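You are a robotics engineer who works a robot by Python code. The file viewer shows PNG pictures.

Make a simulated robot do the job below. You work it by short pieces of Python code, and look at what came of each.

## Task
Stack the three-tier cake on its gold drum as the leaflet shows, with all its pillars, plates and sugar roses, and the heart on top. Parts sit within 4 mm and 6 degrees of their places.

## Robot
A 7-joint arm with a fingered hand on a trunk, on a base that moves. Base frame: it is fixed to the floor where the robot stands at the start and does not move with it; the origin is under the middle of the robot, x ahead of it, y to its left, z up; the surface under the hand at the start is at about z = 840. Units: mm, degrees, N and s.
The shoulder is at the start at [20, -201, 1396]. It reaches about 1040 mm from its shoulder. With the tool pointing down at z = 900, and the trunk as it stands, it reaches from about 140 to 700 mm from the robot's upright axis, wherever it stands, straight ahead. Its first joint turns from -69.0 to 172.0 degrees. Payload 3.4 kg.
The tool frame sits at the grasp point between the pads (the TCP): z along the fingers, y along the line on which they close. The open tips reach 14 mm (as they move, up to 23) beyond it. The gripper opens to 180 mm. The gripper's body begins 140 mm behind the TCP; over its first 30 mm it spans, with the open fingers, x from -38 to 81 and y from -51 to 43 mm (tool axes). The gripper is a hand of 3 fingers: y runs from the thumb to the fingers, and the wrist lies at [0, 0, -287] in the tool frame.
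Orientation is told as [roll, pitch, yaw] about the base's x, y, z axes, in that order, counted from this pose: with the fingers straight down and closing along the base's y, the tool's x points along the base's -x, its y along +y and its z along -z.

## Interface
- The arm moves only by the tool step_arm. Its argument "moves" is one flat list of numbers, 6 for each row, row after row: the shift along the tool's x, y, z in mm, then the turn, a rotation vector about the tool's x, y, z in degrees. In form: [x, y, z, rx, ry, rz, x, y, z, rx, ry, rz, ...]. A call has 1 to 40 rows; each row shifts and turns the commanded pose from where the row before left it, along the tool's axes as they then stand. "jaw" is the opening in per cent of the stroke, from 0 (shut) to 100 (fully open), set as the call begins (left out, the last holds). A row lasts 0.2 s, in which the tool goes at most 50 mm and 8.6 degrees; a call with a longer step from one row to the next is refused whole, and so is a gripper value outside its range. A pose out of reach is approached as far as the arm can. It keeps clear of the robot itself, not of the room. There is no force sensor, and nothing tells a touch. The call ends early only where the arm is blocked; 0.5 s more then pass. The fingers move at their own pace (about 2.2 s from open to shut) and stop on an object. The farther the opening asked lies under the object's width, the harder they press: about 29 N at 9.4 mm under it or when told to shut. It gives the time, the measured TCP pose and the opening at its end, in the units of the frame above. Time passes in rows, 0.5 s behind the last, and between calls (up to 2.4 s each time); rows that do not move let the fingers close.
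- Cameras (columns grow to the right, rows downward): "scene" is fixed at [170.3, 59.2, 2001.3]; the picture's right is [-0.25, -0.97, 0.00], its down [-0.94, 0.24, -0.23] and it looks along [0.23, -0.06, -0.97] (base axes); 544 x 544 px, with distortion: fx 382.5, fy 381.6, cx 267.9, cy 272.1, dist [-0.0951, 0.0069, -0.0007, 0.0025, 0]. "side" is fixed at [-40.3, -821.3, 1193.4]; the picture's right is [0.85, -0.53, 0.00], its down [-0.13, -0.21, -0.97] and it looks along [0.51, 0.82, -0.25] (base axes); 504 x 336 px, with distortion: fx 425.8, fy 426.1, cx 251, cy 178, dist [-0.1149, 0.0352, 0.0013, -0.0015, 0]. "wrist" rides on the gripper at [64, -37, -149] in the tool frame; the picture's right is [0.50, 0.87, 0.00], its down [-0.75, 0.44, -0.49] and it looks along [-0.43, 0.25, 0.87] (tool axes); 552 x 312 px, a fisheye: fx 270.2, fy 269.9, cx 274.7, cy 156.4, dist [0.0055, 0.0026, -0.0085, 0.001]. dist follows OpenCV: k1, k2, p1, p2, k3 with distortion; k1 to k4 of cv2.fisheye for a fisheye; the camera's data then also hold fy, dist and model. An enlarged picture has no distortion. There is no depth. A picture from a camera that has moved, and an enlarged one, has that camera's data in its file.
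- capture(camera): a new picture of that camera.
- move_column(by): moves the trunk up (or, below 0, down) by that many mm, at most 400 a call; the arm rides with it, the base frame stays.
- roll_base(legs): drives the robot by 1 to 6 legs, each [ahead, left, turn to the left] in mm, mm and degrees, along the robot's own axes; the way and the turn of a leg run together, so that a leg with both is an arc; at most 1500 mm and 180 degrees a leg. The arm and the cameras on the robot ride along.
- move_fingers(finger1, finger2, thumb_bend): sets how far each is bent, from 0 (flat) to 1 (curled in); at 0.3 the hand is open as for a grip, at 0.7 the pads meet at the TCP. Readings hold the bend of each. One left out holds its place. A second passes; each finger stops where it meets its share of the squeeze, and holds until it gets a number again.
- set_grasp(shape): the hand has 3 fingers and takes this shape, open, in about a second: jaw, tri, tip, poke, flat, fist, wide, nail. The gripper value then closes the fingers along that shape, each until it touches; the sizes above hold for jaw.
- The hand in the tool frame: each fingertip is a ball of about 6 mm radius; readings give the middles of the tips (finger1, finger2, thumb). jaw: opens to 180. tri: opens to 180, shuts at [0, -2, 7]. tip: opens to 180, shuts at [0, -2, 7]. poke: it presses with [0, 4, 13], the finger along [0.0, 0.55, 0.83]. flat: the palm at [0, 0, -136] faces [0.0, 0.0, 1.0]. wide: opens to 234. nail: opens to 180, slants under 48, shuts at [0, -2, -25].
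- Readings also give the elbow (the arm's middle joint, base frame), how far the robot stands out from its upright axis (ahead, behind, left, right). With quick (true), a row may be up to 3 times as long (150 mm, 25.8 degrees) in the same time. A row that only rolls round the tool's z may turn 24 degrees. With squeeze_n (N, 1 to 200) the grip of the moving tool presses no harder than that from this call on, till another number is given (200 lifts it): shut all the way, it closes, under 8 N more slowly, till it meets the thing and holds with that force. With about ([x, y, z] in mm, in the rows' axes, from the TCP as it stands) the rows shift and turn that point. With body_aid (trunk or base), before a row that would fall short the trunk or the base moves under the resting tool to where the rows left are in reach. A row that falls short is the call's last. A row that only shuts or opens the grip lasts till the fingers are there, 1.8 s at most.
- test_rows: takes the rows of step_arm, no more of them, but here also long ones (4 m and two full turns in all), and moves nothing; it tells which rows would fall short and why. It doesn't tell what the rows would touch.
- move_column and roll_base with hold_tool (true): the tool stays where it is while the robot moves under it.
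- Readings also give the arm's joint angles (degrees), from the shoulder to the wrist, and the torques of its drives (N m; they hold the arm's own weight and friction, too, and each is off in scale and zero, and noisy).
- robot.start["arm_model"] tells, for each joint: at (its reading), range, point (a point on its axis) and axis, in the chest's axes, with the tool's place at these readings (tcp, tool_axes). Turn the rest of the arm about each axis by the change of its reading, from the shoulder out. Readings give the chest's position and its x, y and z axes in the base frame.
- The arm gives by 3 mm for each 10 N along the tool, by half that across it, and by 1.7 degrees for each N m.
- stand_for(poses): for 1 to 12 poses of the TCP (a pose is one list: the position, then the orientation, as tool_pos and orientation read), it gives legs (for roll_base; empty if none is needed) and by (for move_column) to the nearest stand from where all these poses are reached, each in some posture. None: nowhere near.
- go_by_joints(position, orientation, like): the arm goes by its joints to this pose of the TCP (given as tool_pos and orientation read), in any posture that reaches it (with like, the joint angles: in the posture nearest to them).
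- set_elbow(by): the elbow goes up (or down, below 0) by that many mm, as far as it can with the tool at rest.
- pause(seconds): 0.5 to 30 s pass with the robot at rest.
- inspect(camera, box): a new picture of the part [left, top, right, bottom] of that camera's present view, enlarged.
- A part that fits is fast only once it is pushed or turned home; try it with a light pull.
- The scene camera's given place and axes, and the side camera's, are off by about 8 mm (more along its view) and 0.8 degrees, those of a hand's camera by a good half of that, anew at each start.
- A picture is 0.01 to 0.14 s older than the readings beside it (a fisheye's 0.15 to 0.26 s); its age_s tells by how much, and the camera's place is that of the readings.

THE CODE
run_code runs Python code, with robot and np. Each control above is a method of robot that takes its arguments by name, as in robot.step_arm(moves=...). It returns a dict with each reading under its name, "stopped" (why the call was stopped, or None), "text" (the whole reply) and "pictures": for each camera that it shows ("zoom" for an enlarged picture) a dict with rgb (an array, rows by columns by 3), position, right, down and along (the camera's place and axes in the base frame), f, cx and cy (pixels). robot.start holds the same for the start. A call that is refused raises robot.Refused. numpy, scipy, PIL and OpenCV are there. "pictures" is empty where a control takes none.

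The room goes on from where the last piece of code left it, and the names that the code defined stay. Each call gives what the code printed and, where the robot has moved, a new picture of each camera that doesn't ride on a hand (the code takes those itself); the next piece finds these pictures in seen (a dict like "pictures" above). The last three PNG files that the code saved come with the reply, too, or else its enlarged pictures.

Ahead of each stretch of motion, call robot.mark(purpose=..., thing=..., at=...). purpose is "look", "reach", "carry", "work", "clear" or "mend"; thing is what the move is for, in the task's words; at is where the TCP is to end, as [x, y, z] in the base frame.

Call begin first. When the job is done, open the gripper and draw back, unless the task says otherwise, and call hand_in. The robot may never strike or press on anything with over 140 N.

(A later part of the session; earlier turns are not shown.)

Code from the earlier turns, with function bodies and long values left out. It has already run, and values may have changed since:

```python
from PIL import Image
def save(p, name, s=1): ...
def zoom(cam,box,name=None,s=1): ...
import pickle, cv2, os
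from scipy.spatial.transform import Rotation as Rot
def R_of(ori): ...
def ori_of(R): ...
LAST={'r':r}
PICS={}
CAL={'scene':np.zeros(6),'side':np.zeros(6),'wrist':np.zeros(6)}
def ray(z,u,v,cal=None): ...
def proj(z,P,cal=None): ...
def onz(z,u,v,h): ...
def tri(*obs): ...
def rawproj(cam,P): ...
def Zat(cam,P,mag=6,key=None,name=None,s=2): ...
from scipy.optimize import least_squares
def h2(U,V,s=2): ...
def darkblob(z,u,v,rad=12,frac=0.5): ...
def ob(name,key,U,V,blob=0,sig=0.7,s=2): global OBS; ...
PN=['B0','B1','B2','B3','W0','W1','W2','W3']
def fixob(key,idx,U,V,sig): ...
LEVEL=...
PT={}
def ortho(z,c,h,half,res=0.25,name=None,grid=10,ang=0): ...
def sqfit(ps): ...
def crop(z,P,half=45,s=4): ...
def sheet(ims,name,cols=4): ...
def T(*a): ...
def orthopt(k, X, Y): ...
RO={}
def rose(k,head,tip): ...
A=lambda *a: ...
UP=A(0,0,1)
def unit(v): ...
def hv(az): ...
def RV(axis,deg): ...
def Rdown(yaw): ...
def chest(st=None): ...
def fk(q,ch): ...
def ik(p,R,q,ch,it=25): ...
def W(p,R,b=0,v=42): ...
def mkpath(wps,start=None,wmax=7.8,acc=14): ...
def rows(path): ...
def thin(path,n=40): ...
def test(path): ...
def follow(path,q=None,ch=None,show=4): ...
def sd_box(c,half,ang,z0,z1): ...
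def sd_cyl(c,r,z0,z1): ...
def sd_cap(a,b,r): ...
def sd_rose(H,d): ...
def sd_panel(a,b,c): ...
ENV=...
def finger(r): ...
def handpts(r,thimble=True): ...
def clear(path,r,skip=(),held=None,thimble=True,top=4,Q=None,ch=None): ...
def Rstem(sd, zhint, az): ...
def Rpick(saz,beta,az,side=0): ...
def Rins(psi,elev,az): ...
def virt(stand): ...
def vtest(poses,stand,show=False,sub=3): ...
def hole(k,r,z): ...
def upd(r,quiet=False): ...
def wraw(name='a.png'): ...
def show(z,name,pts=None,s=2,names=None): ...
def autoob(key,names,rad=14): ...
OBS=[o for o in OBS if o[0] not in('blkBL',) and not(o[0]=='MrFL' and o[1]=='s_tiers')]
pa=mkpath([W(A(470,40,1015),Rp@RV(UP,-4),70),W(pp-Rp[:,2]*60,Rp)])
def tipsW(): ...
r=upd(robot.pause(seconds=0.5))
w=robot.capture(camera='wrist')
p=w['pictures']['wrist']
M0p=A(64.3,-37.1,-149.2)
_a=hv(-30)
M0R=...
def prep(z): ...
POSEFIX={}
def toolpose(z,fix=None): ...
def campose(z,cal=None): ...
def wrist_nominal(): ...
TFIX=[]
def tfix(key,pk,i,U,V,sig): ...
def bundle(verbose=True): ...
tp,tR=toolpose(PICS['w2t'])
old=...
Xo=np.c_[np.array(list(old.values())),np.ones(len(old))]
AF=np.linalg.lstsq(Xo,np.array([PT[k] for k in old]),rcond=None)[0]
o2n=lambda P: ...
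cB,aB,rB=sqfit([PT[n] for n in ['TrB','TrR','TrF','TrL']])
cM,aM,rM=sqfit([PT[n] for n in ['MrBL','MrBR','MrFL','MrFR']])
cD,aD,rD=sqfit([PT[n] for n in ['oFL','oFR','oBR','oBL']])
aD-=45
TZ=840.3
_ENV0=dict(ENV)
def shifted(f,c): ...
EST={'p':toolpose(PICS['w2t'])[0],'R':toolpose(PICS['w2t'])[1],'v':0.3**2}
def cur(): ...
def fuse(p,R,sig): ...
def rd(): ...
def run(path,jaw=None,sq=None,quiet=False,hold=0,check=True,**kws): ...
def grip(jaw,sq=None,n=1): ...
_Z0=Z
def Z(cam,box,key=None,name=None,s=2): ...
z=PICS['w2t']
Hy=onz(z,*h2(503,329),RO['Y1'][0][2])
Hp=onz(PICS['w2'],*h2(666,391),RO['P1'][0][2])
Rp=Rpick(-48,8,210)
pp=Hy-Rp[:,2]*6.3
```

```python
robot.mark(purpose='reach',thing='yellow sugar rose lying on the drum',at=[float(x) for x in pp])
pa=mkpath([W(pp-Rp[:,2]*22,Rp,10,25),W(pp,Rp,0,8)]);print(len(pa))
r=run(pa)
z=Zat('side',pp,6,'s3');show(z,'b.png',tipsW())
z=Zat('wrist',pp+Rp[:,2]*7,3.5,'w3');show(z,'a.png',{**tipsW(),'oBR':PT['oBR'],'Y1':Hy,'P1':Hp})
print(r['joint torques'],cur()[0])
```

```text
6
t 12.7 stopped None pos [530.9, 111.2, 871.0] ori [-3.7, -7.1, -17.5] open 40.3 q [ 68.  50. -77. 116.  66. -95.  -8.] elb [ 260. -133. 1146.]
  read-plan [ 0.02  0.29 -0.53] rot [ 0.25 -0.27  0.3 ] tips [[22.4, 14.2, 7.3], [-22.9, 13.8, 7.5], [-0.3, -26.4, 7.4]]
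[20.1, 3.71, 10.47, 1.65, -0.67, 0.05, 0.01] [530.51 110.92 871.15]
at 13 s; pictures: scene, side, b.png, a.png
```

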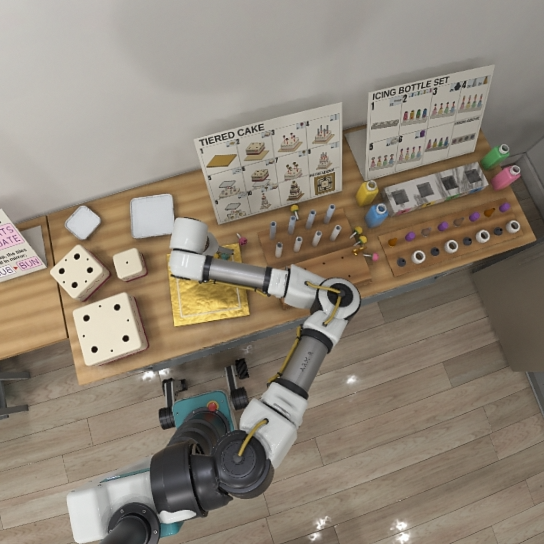

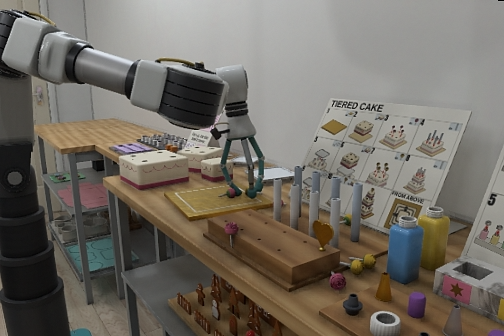

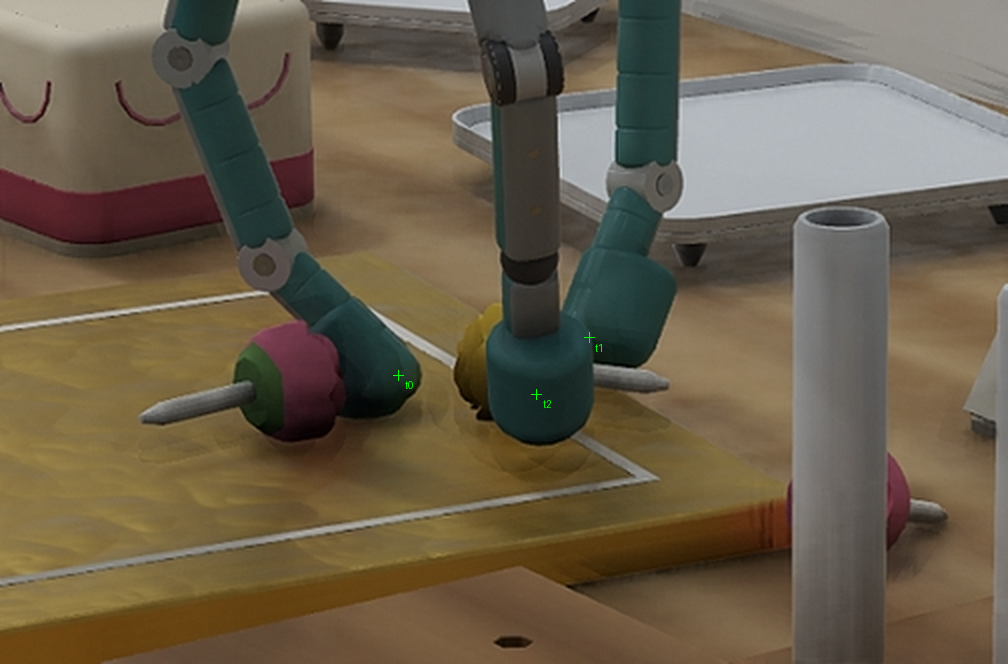

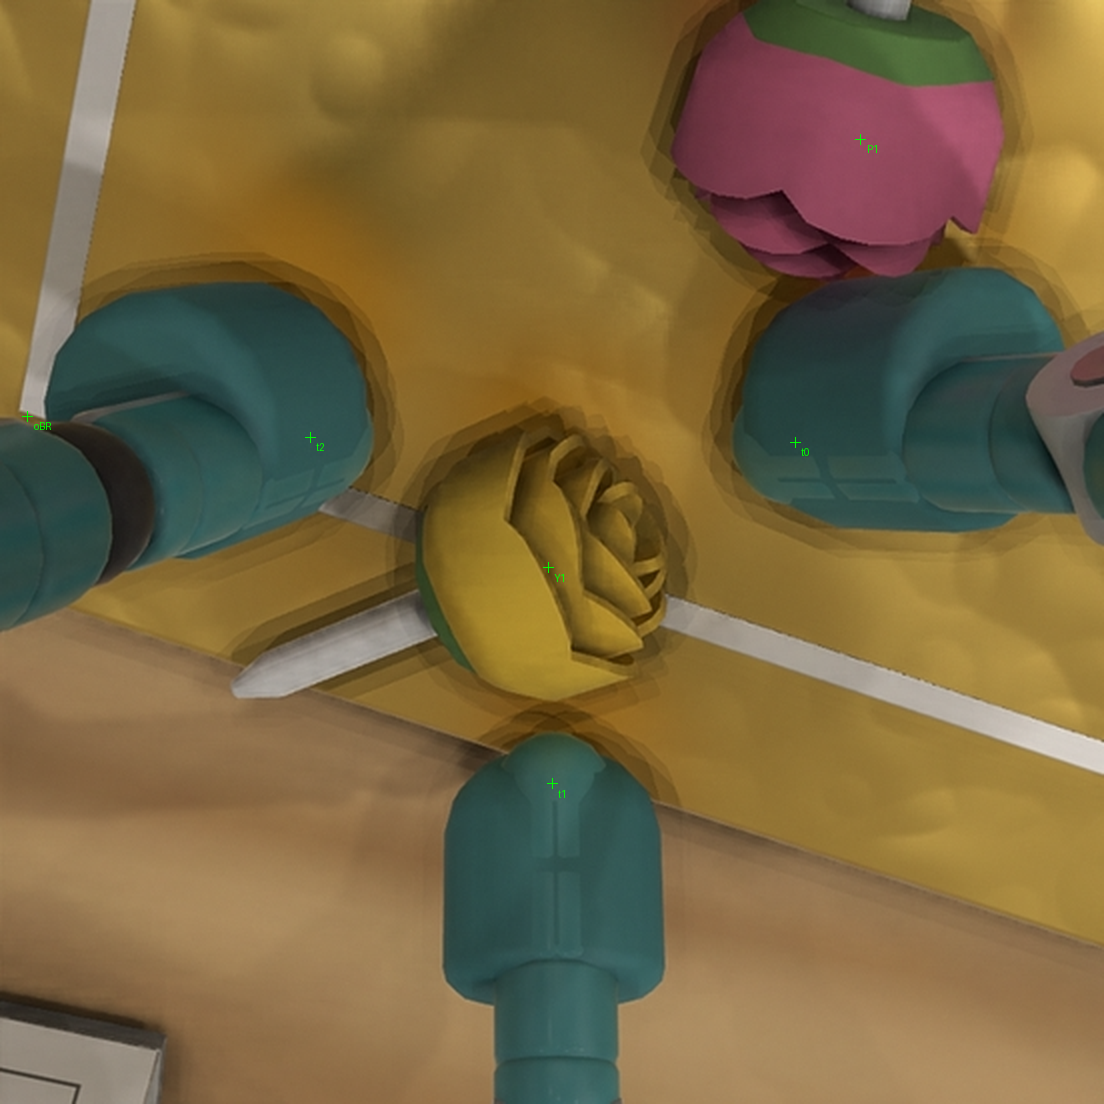

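```python
def warp_to(z,zr):
    M=np.array([[z['f']/zr['f'],0,z['cx']-zr['cx']*z['f']/zr['f']],[0,z['f']/zr['f'],z['cy']-zr['cy']*z['f']/zr['f']]])
    return cv2.warpAffine(z['rgb'],M,(zr['rgb'].shape[1],zr['rgb'].shape[0]),flags=cv2.INTER_CUBIC|cv2.WARP_INVERSE_MAP)
a=warp_to(PICS['s_r1'],PICS['s3']);b=PICS['s3']['rgb']
S=np.vstack([a[140:240,50:350],b[140:240,50:350],(a[140:240,50:350]//2+b[140:240,50:350]//2)])
Image.fromarray(S).resize((1200,1200),Image.LANCZOS).save('a.png')
print(tri((PICS['w3'],*h2(838,140)),(PICS['s3'],*h2(290,380))),tri((PICS['w2'],*h2(666,391)),(PICS['s3'],*h2(290,380))))
print(tri((PICS['w3'],*h2(233,690)),(PICS['s3'],*h2(669,383))),tri((PICS['w3'],*h2(541,563)),(PICS['s_r1'],*h2(531,197))))
```

```text
(array([483.74, 125.  , 865.95]), [0.33249792288210245, 0.3324979228821216]) (array([483.98, 126.66, 865.35]), [0.27438359065342377, 0.27438359065339113])
(array([556.1 ,  80.9 , 864.05]), [0.047163205494259876, 0.04716320549419391]) (array([530.97, 109.4 , 865.77]), [0.11107060743265078, 0.1110706074328784])
at 13 s; pictures: a.png
```

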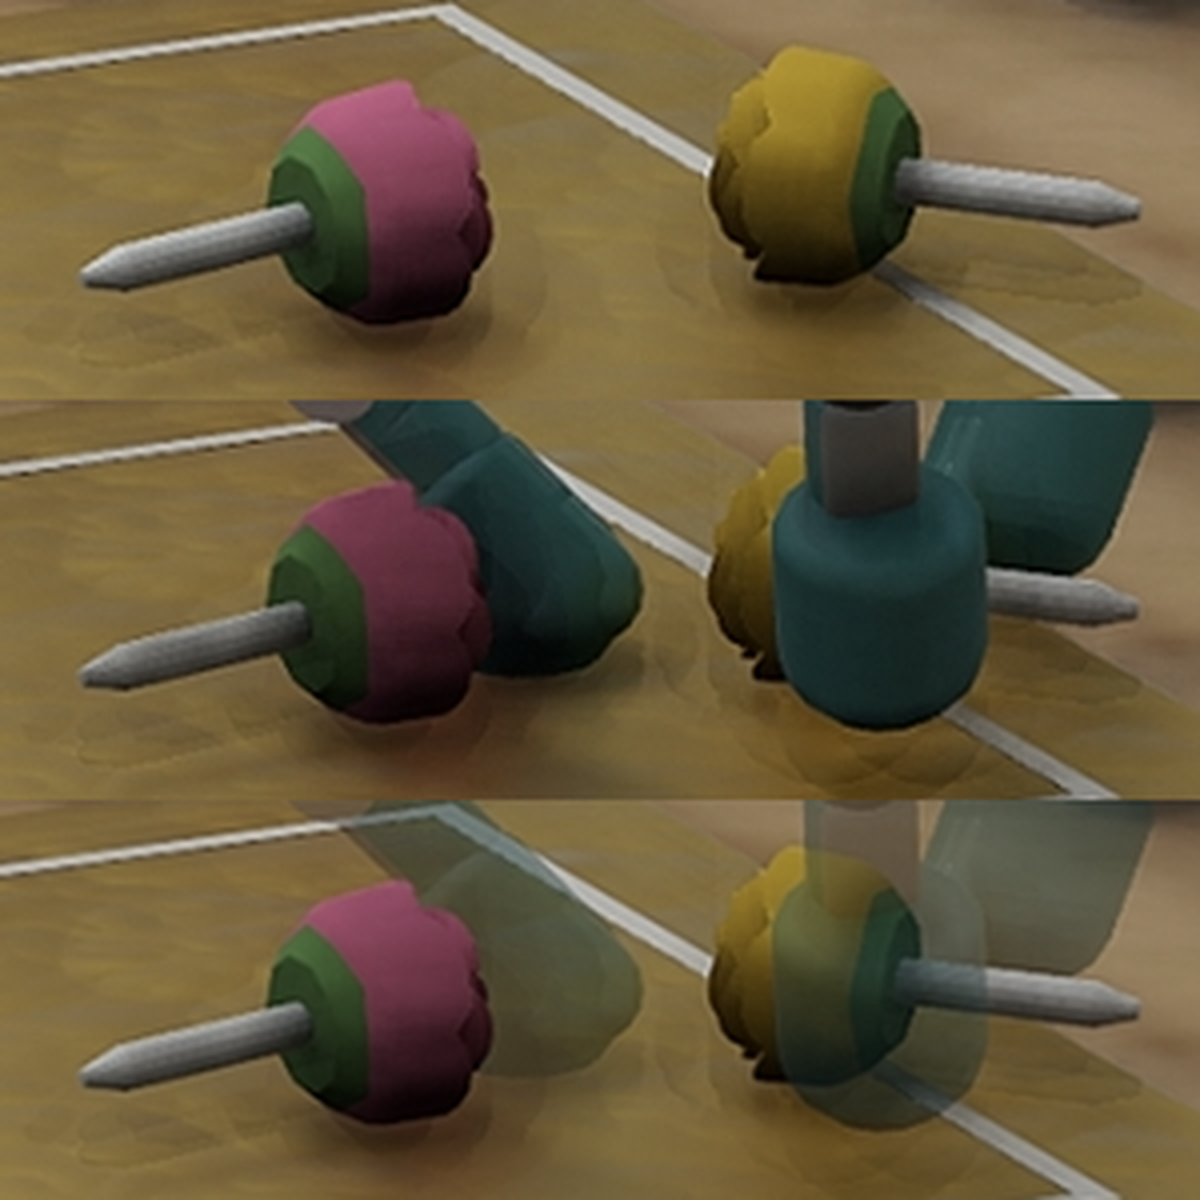

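```python
r=grip(0,8)
print(r['text'])
z=Zat('side',pp,6,'s4');show(z,'b.png',tipsW())
z=Zat('wrist',pp+Rp[:,2]*7,3.5,'w4');show(z,'a.png',{**tipsW(),'oBR':PT['oBR'],'Y1':Hy})
```

```text
grip: t 14.1 open 21.5 tips [[14.3, 9.3, 7.5], [-14.1, 8.4, 6.9], [0.8, -14.4, 5.9]] pos [531.0, 110.9, 871.1] None
time_s: 14.1
tool_pos: [531.0, 110.9, 871.1]
orientation: [-3.6, -7.3, -17.6]
opening: 21.5
shape: jaw
bend: [0.65, 0.66, 0.66]
fingertips: [[14.3, 9.3, 7.5], [-14.1, 8.4, 6.9], [0.8, -14.4, 5.9]]
joint angles: [67.8, 49.6, -76.5, 116.4, 66.1, -95.0, -8.1]
joint torques: [20.16, 2.97, 10.3, 1.53, -0.65, -0.07, 0.06]
elbow: [259.9, -133.2, 1146.1]
joints allow a turn about the tool's z of: [190.0, -170.0]
trunk travel left (down, up): [-357.0, 186.0]
robot x, y, heading: [-22.8, 344.1, 0.1]
stands out: [615.0, 261.0, 257.0, 554.0]
chest position: [-8.9, 335.2, 1249.6]
chest axes: [[0.9994, -0.0015, -0.0358], [0.0016, 1.0, 0.0044], [0.0358, -0.0045, 0.9994]]
at 14 s; pictures: scene, side, b.png, a.png
```

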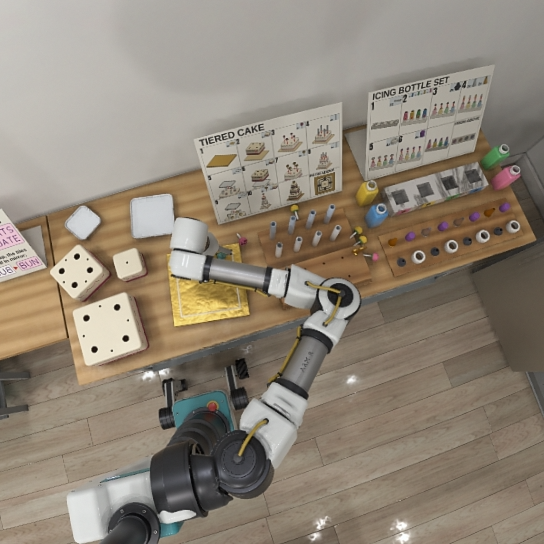

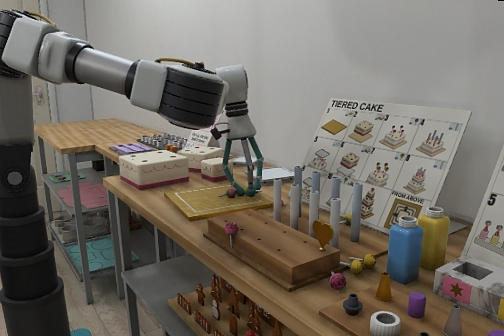

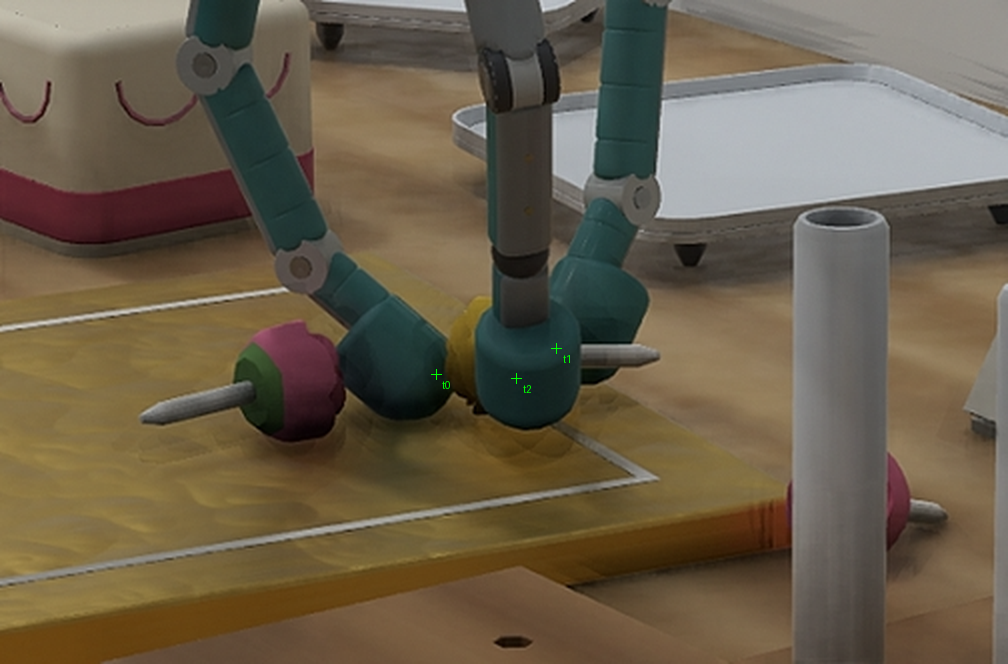

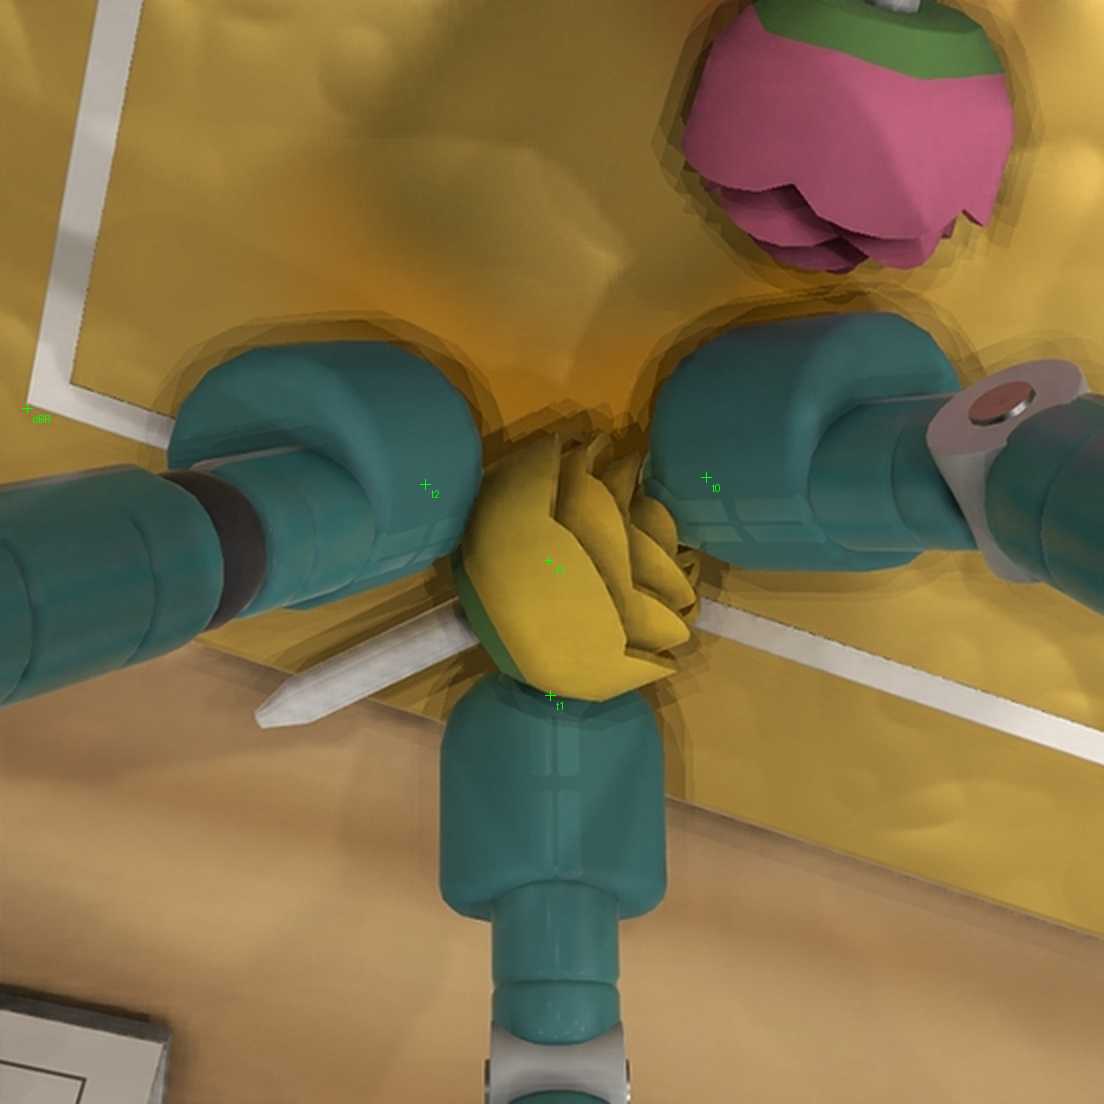

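```python
def totool(P): tp,tR=cur();return tR.T@(np.array(P)-tp)
Tp,e=T(('w4',257,720),('s4',660,355));Hh,e2=T(('w4',580,567),('s4',500,353));print(Tp,e,Hh,e2,totool(Tp),totool(Hh))
def line3(*obs):
    # each: (picture,(U,V),(U,V)) two image points on the axis -> direction, and a point
    ns=[];bs=[]
    for k,a,b in obs:
        z=PICS[k] if isinstance(k,str) else k
        o,d1=ray(z,*h2(*a));o,d2=ray(z,*h2(*b));n=unit(np.cross(d1,d2));ns.append(n);bs.append(n@o)
    ns=np.array(ns);d=np.linalg.svd(ns)[2][-1];return d
d=line3(('w4',(257,720),(465,623)),('s4',(660,355),(585,354)));d*=np.sign(d@(Tp-Hh));print(d,np.degrees(np.arcsin(-d[2])),cur()[1].T@d,unit(Tp-Hh))
Rq=Rpick(-150,8,210);Hq=A(474,3,TZ+13.3);pq=Hq-Rq@totool(Hh)
tp,tR=cur()
pa=mkpath([W(tp+A(0,0,45),tR,25,25),W(pq+A(0,0,55),Rq,25),W(pq+A(0,0,0.3),Rq,0,14)]);print(len(pa),test(pa))
print(clear(pa,17,skip=('Y1',),thimble=False,top=6),clear(pa[-1:],26,skip=('Y1',),thimble=False,top=6))
Q=follow(pa,show=5)
```

```text
[556.14  84.8  869.54] [0.2 0.2] [530.91 113.19 867.05] [0.5 0.5] [-31.89 -16.71   6.68] [0.81 2.55 3.87]
[ 0.66 -0.75  0.06] -3.4365539309178543 [-0.86 -0.5   0.08] [ 0.66 -0.75  0.07]
20 every row is in reach
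[(1.9, 'table', 'f0_0', 19), (3.0, 'drum', 'f0_0', 0), (8.0, 'P1', 'f0_0', 0), (14.6, 'W0', 'f1_2', 19), (18.4, 'tray', 'f1_0', 19), (31.3, 'P2', 'f0_1', 19)] [(0.5, 'table', 'f0_0', 0), (6.4, 'drum', 'f0_0', 0), (10.2, 'W0', 'f1_2', 0), (12.2, 'tray', 'f1_0', 0), (27.0, 'P2', 'f0_1', 0), (31.5, 'block', 'f1_1', 0)]
0 [531. 111. 871.] [ 68.  50. -77. 116.  67. -94.  -9.] elb [ 258. -135. 1148.] 
5 [517.  87. 915.] [ 75.  53. -78. 117.  74. -98.  13.] elb [ 255. -147. 1181.] 
10 [496.  47. 914.] [ 77.  57. -81. 116.  80. -98.  46.] elb [ 237. -164. 1196.] 
15 [475.   9. 911.] [ 79.  63. -83. 114.  86. -96.  77.] elb [ 209. -185. 1210.] 
19 [472.   4. 858.] [ 76.  63. -87. 113.  82. -90.  80.] elb [ 207. -184. 1197.]
at 14 s; pictures: scene, side
```

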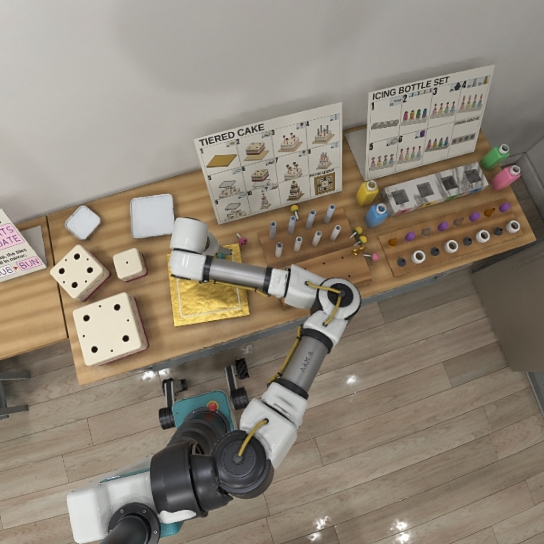

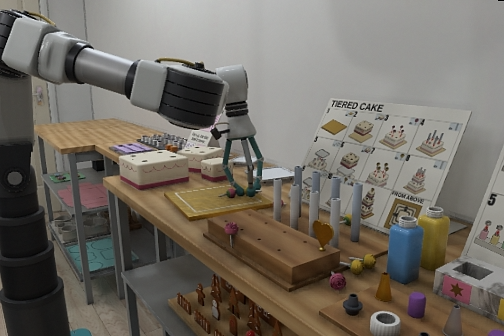

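```python
def mark(p,t,at): robot.mark(purpose=p,thing=t,at=[round(float(x),1) for x in at])
Rq=Rpick(-150,10,210);Hq=A(474,3,TZ+13.3);pq=Hq-Rq@totool(Hh)+A(0,0,0.5)
pa=mkpath([W(tp+A(0,0,45),tR,25,25),W(pq+A(0,0,55),Rq,25),W(pq,Rq,0,14)])
print(clear(pa[-1:],23,skip=('Y1',),thimble=False))
mark('carry','yellow sugar rose, off the drum',pq)
r=run(pa)
z=Zat('wrist',pq+Rq[:,2]*7,3.5,'w5');show(z,'a.png',tipsW())
z=Zat('side',pq,6,'s5');show(z,'b.png',tipsW())
```

```text
[(0.4, 'table', 'f0_0', 0), (7.1, 'drum', 'f0_0', 0), (12.5, 'W0', 'f1_2', 0), (15.0, 'tray', 'f1_0', 0)]
t 18.4 stopped None pos [472.7, 4.5, 860.2] ori [-4.8, -8.5, -119.8] open 19.6 q [ 66.  59. -73. 112.  79. -99.  81.] elb [ 211. -178. 1160.]
  read-plan [0.7  0.58 1.95] rot [ 0.01 -0.28 -0.15] tips [[14.3, 9.3, 7.5], [-13.7, 9.0, 7.0], [0.1, -13.7, 7.6]]
at 18 s; pictures: scene, side, a.png, b.png
```

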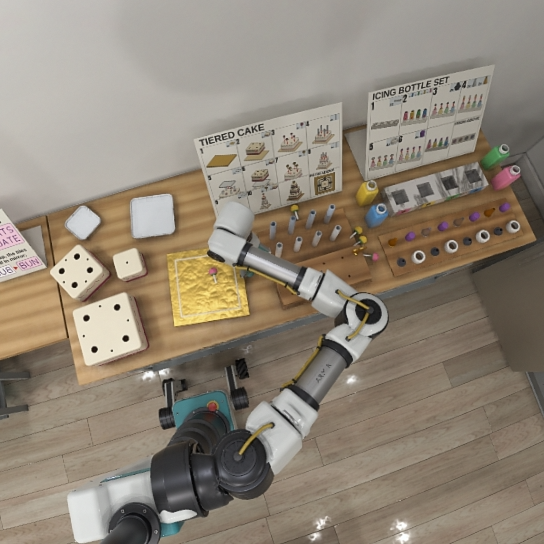

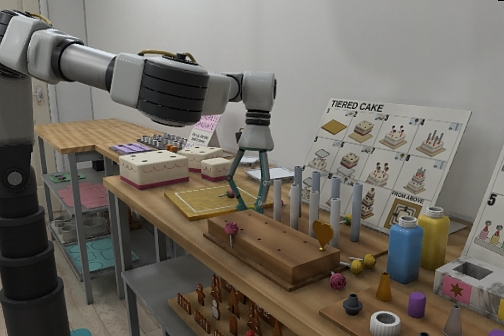

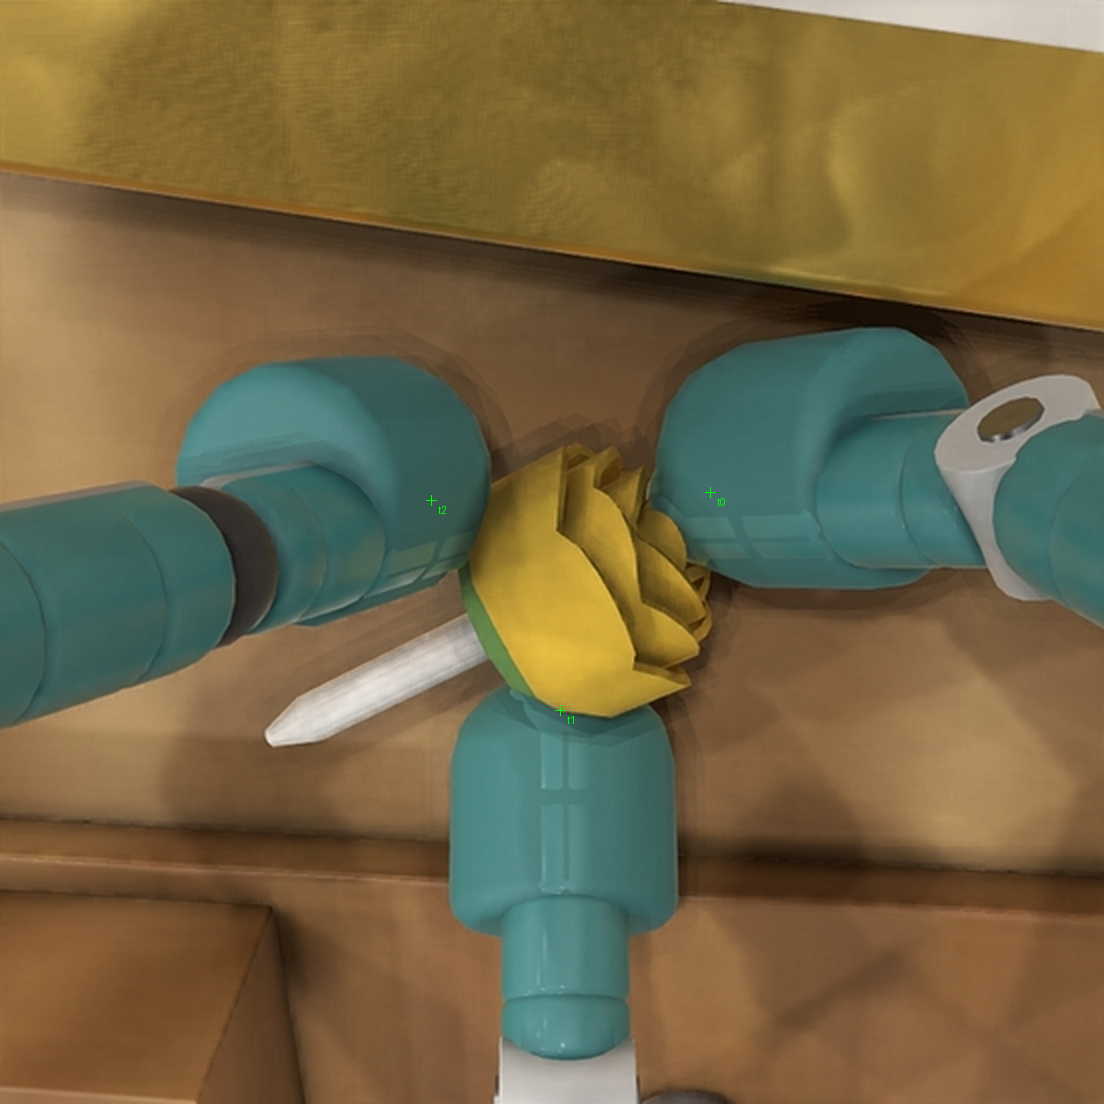

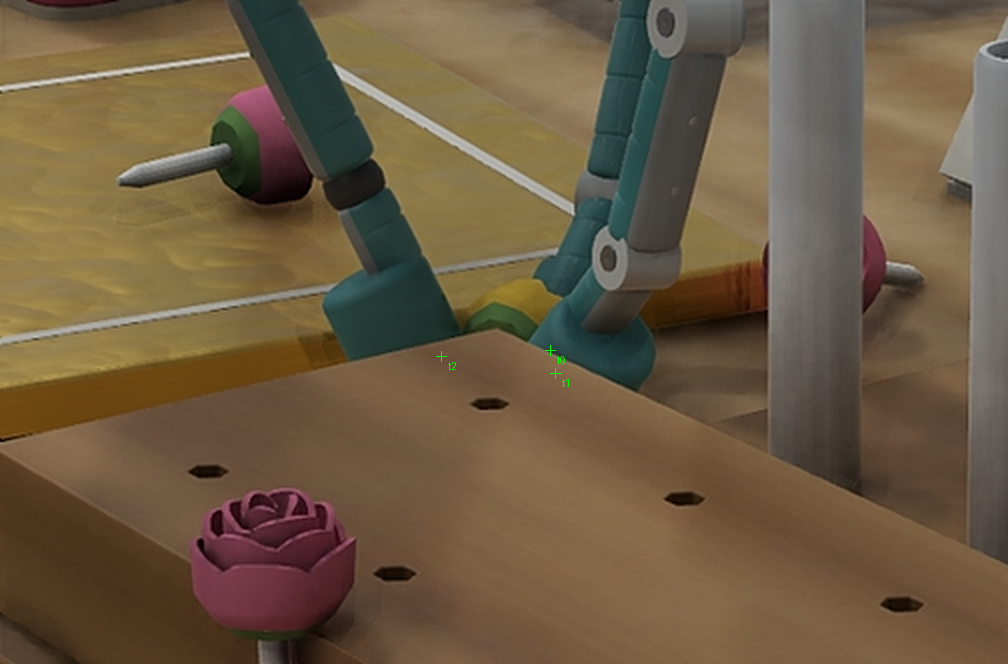

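```python
mark('clear','yellow sugar rose',cur()[0]+A(0,0,45))
grip(20)
def pickpose(H,saz,beta,off=4.5,d=0.5,az=210,side=0):
    R=Rpick(saz,beta,az,side);return H-R@(-hv(az)*off+UP*(7.3-d)),R
H=RO['P1'][0];pp,Rp=pickpose(H,180.8,12)
tp,tR=cur();RO['Y1']=(Hq,hv(-150));ENV['Y1']=sd_rose(*RO['Y1'])
pa=mkpath([W(tp+A(0,0,52),tR,25,25),W(pp-Rp[:,2]*45,Rp)]);print(clear(pa,26,thimble=False))
mark('reach','pink sugar rose lying on the drum',pp)
r=run(pa,jaw=23)
z=Zat('wrist',H,2.2,'w6');show(z,'a.png',{**PT,'P1':H})
z=Zat('scene',Hq,6,'c6');show(z,'b.png',{'Y1':Hq})
```

```text
grip: t 19.7 open 36.0 tips [[20.3, 12.1, 7.2], [-21.0, 12.6, 7.0], [-0.5, -24.3, 7.3]] pos [472.3, 4.2, 858.4] None
[(0.6, 'table', 'f0_0', 0), (5.4, 'Y1', 'f0_0', 1), (5.5, 'drum', 'f0_0', 0), (11.5, 'W0', 'f1_2', 0)]
t 21.9 stopped None pos [490.4, 127.7, 916.3] ori [-6.1, -10.4, -148.8] open 41.5 q [  74.   47.  -73.  109.   90. -104.  120.] elb [ 281. -122. 1172.]
  read-plan [-0.38  1.28 -0.54] rot [ 0.01  0.04 -0.16] tips [[24.1, 14.4, 7.1], [-23.0, 13.7, 6.9], [-0.5, -27.2, 6.6]]
at 22 s; pictures: scene, side, a.png, b.png
```

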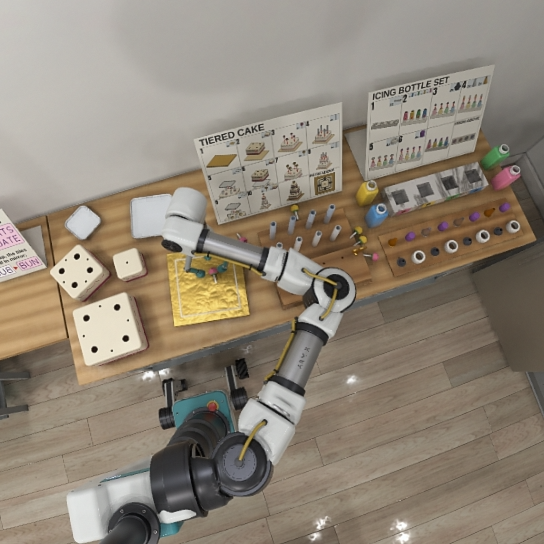

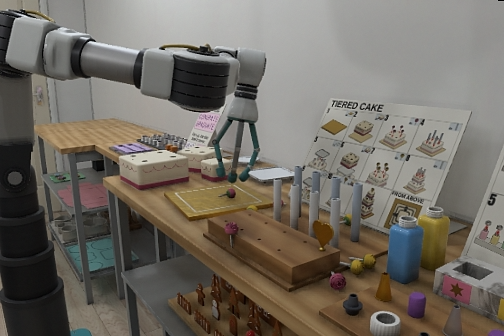

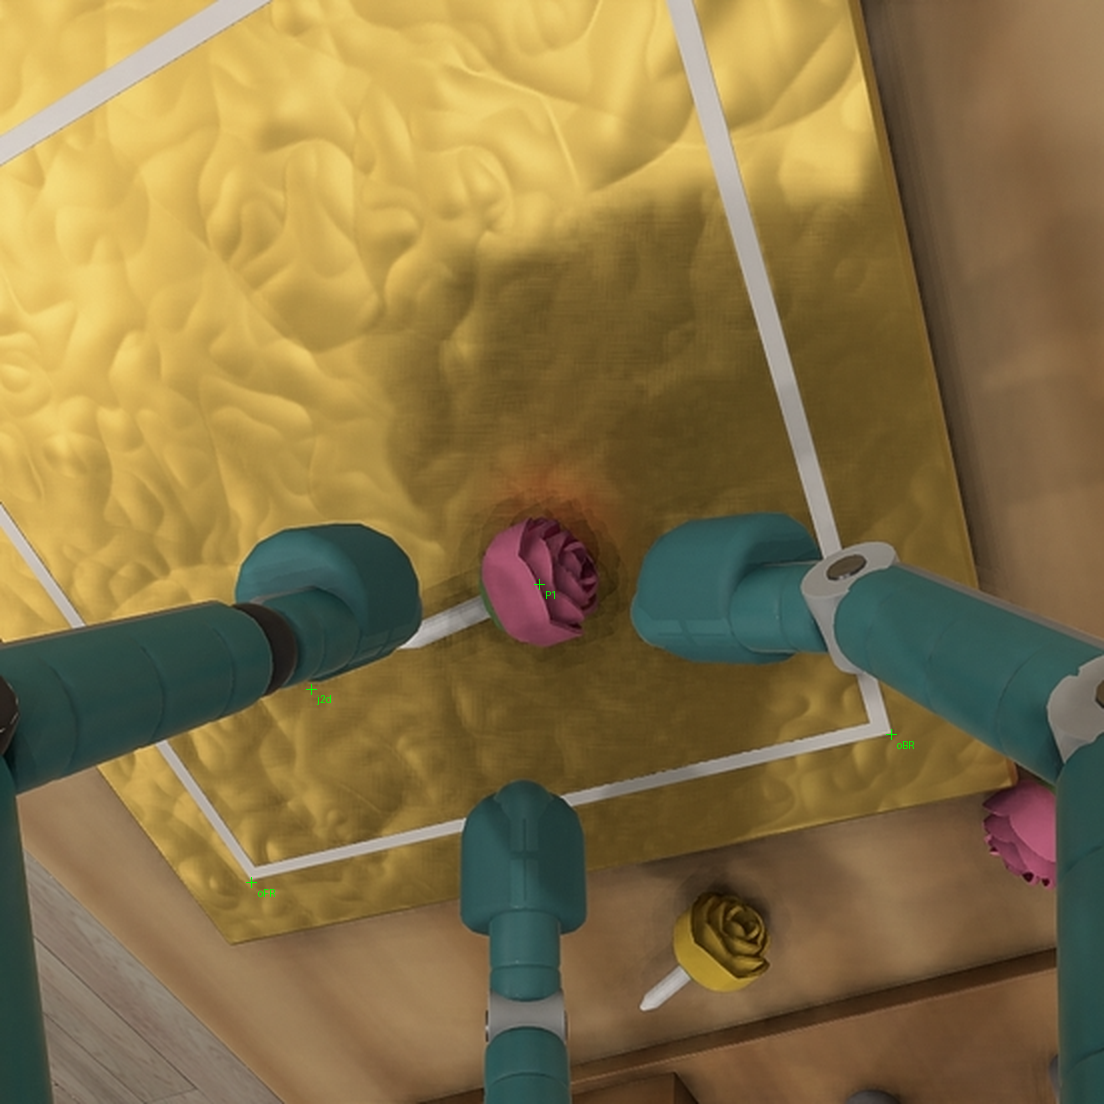

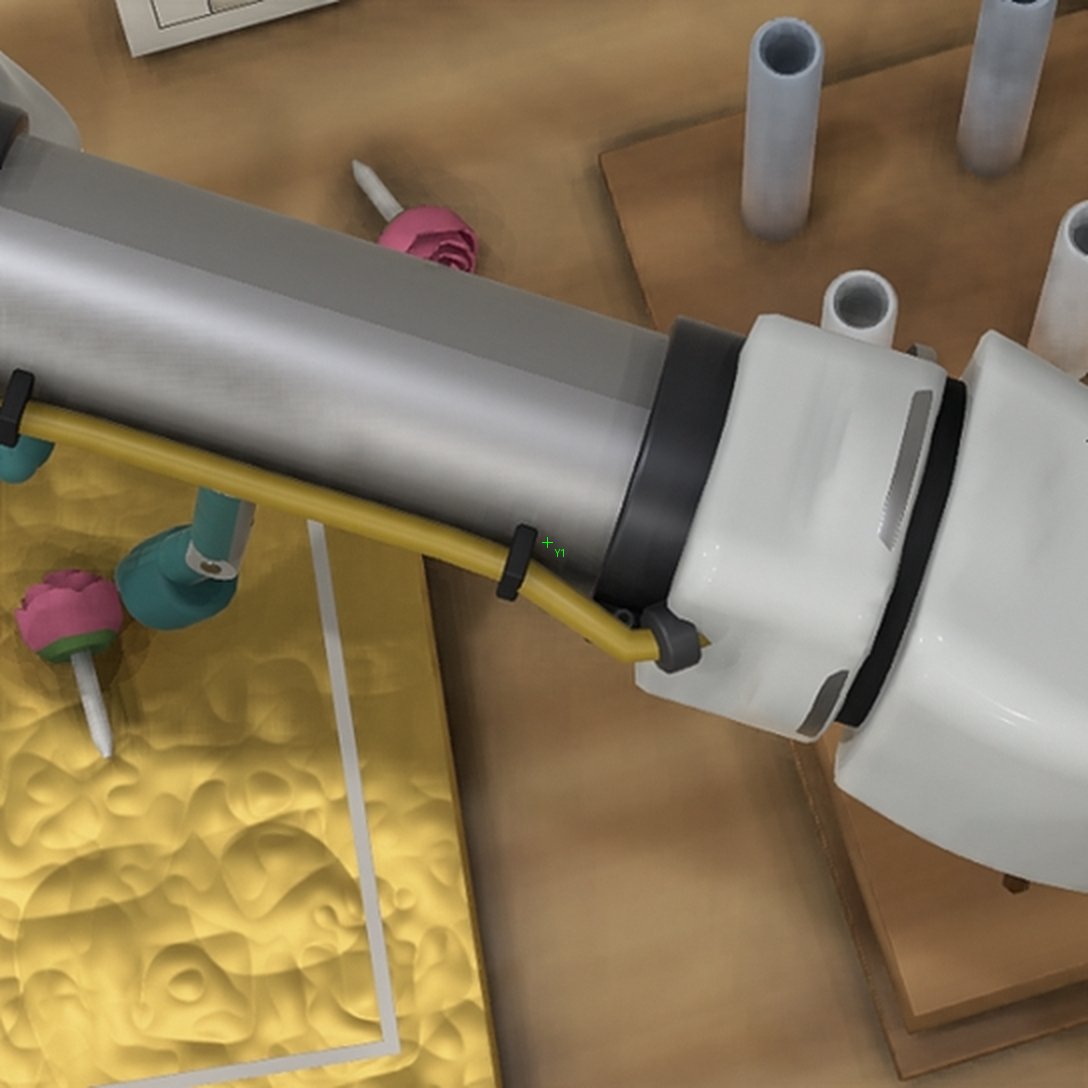

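```python
for k in ('j1d','j1m','j2d','j2m'): PT[k+'_']=None;PT.pop(k+'_')
H=onz(PICS['w6'],*h2(539,582),RO['P1'][0][2]);print(H)
pp,Rp=pickpose(H,180.8,12)
r=run(mkpath([W(pp-Rp[:,2]*18,Rp,8,25),W(pp,Rp,0,8)]))
r=grip(0,8)
z=Zat('wrist',pp+Rp[:,2]*7,3.5,'w7');show(z,'a.png',tipsW())
z=Zat('side',pp,6,'s7');show(z,'b.png',tipsW())
```

```text
[484.68 126.92 865.23]
t 23.1 stopped None pos [481.6, 124.7, 874.1] ori [-6.2, -10.4, -148.7] open 41.5 q [  70.   48.  -75.  109.   86. -100.  120.] elb [ 273. -125. 1155.]
  read-plan [-0.09 -2.18  1.28] rot [ 0.1   0.09 -0.08] tips [[24.1, 14.4, 7.1], [-23.0, 13.7, 6.9], [-0.5, -27.2, 6.6]]
grip: t 24.6 open 22.1 tips [[15.2, 9.1, 7.5], [-11.5, 7.5, 6.9], [-0.2, -14.5, 6.2]] pos [481.7, 125.0, 873.6] None
at 25 s; pictures: scene, side, a.png, b.png
```

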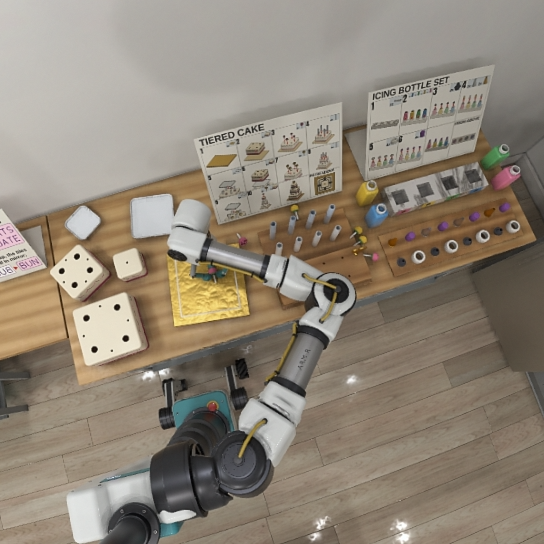

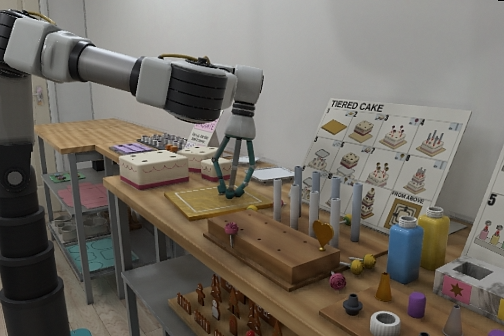

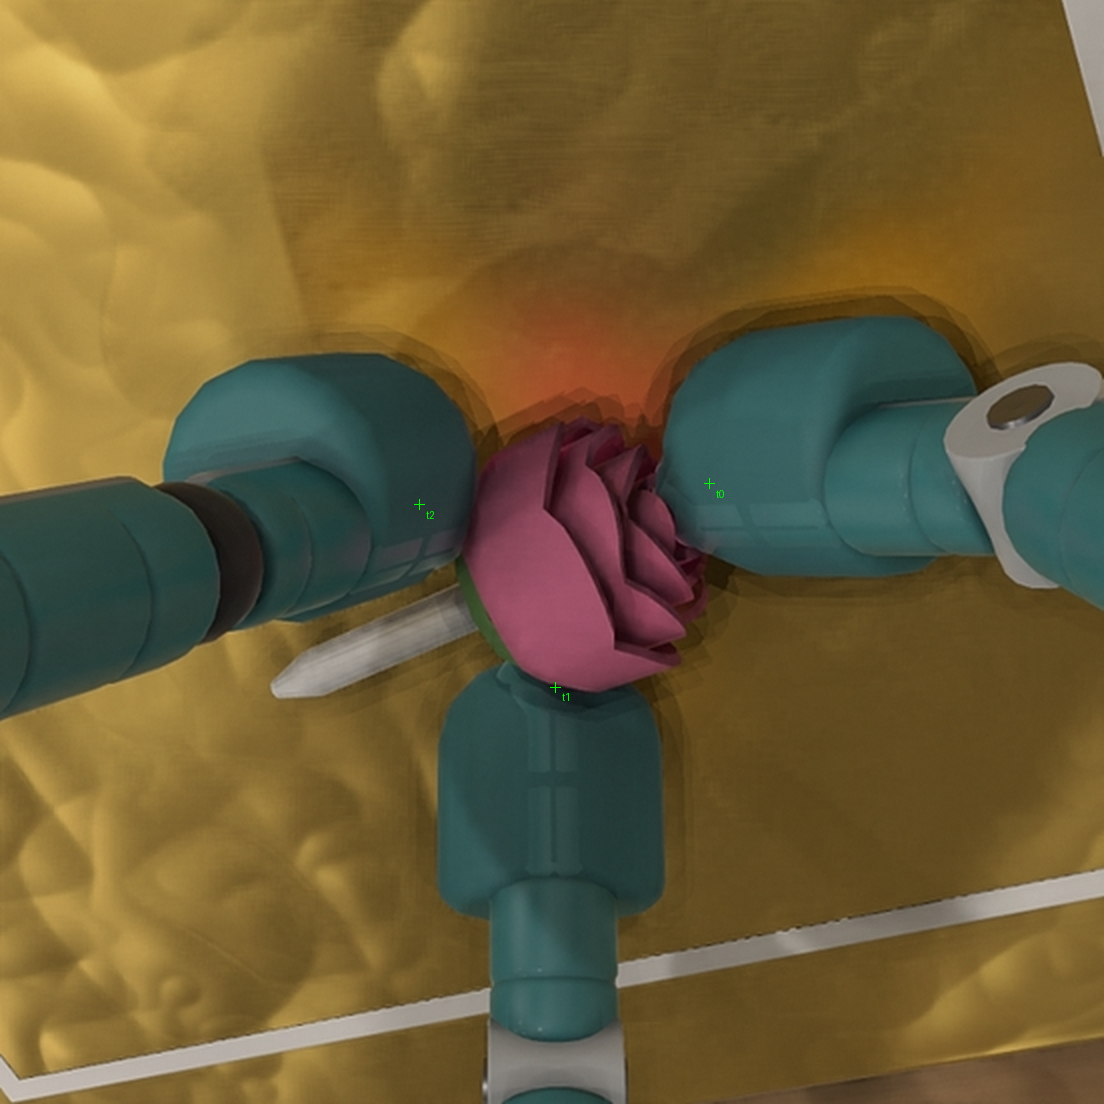

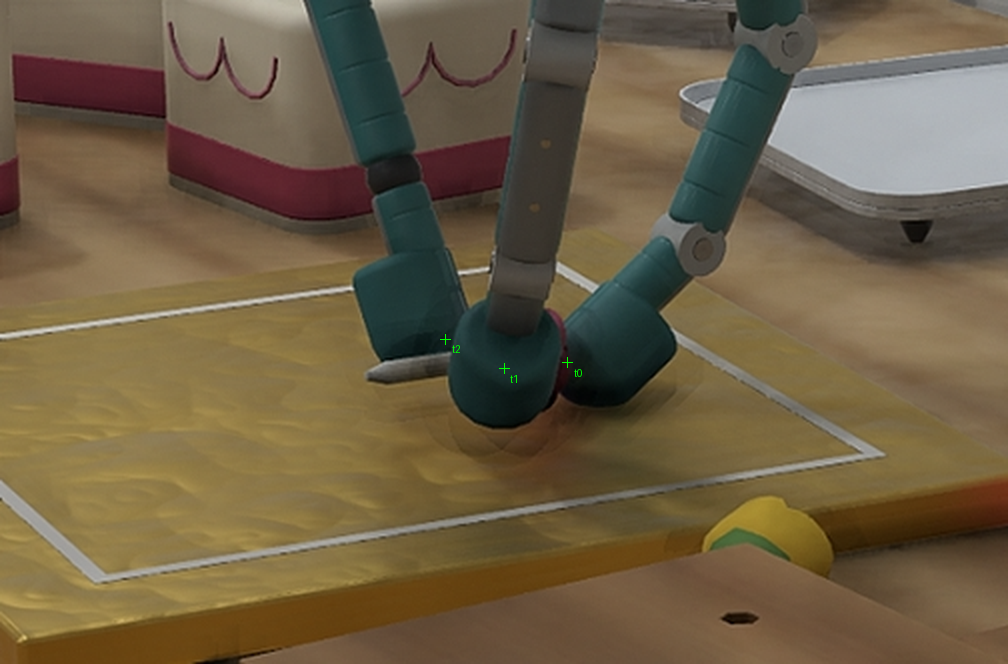

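```python
Tp,e=T(('w7',273,690),('s7',366,376));print(Tp,e,totool(Tp))
d=line3(('w7',(273,690),(465,608)),('s7',(366,376),(448,364)));d*=np.sign(d@hv(180));dt=cur()[1].T@d;print(d,'dip',np.degrees(np.arcsin(-d[2])),dt,'pitch in hand',np.degrees(np.arcsin(dt[2])))
Hh=Tp-38.3*d;print(Hh,totool(Hh),proj(PICS['w7'],Hh)*2)
```

```text
[445.67 125.38 867.45] [0. 0.] [-29.51 -16.73  12.64]
[-1.   -0.01  0.04] dip -2.10125167811143 [-0.85 -0.5   0.17] pitch in hand 9.91601659250685
[483.94 125.76 866.04] [3.1  2.25 6.05] [584.85 556.02]
at 25 s; pictures: none, as the robot has not moved
```

```python
Ht=totool(Hh);tp,tR=cur()
Rq=Rpick(-150,12,210);Hq=A(388,13,TZ+13.2);pq=Hq-Rq@Ht+A(0,0,0.6)
pa=mkpath([W(tp+A(0,0,45),tR,25,25),W(pq+A(0,0,55),Rq,25),W(pq,Rq,0,14)])
print(clear(pa,17,skip=('P1',),thimble=False),clear(pa[-1:],24,skip=('P1',),thimble=False))
mark('carry','pink sugar rose, off the drum',pq)
r=run(pa)
mark('clear','pink sugar rose',pq+A(0,0,60))
grip(19)
RO['P1']=(Hq,hv(-150));ENV['P1']=sd_rose(*RO['P1'])
z=Zat('wrist',pq+Rq[:,2]*7,3,'w8');show(z,'a.png',tipsW())
```

```text
[(3.5, 'drum', 'f0_0', 0), (3.6, 'table', 'f0_0', 10), (14.6, 'block', 'f1_1', 10), (30.2, 'tray', 'f1_0', 10)] [(2.0, 'table', 'f0_0', 0), (7.9, 'drum', 'f0_0', 0), (10.0, 'block', 'f1_1', 0), (25.6, 'tray', 'f1_0', 0)]
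t 27.1 stopped None pos [385.3, 10.8, 860.7] ori [-6.2, -10.5, -119.5] open 21.6 q [ 65.  67. -76. 127.  81. -98.  89.] elb [ 166. -204. 1176.]
  read-plan [-0.37 -1.31 -0.11] rot [-0.05  0.18 -0.08] tips [[15.2, 9.1, 7.5], [-11.6, 8.0, 6.5], [-0.4, -13.9, 5.6]]
grip: t 28.4 open 34.9 tips [[20.2, 11.9, 6.9], [-20.0, 12.0, 6.2], [0.1, -23.0, 6.9]] pos [385.2, 10.8, 860.5] None
at 28 s; pictures: scene, side, a.png
```

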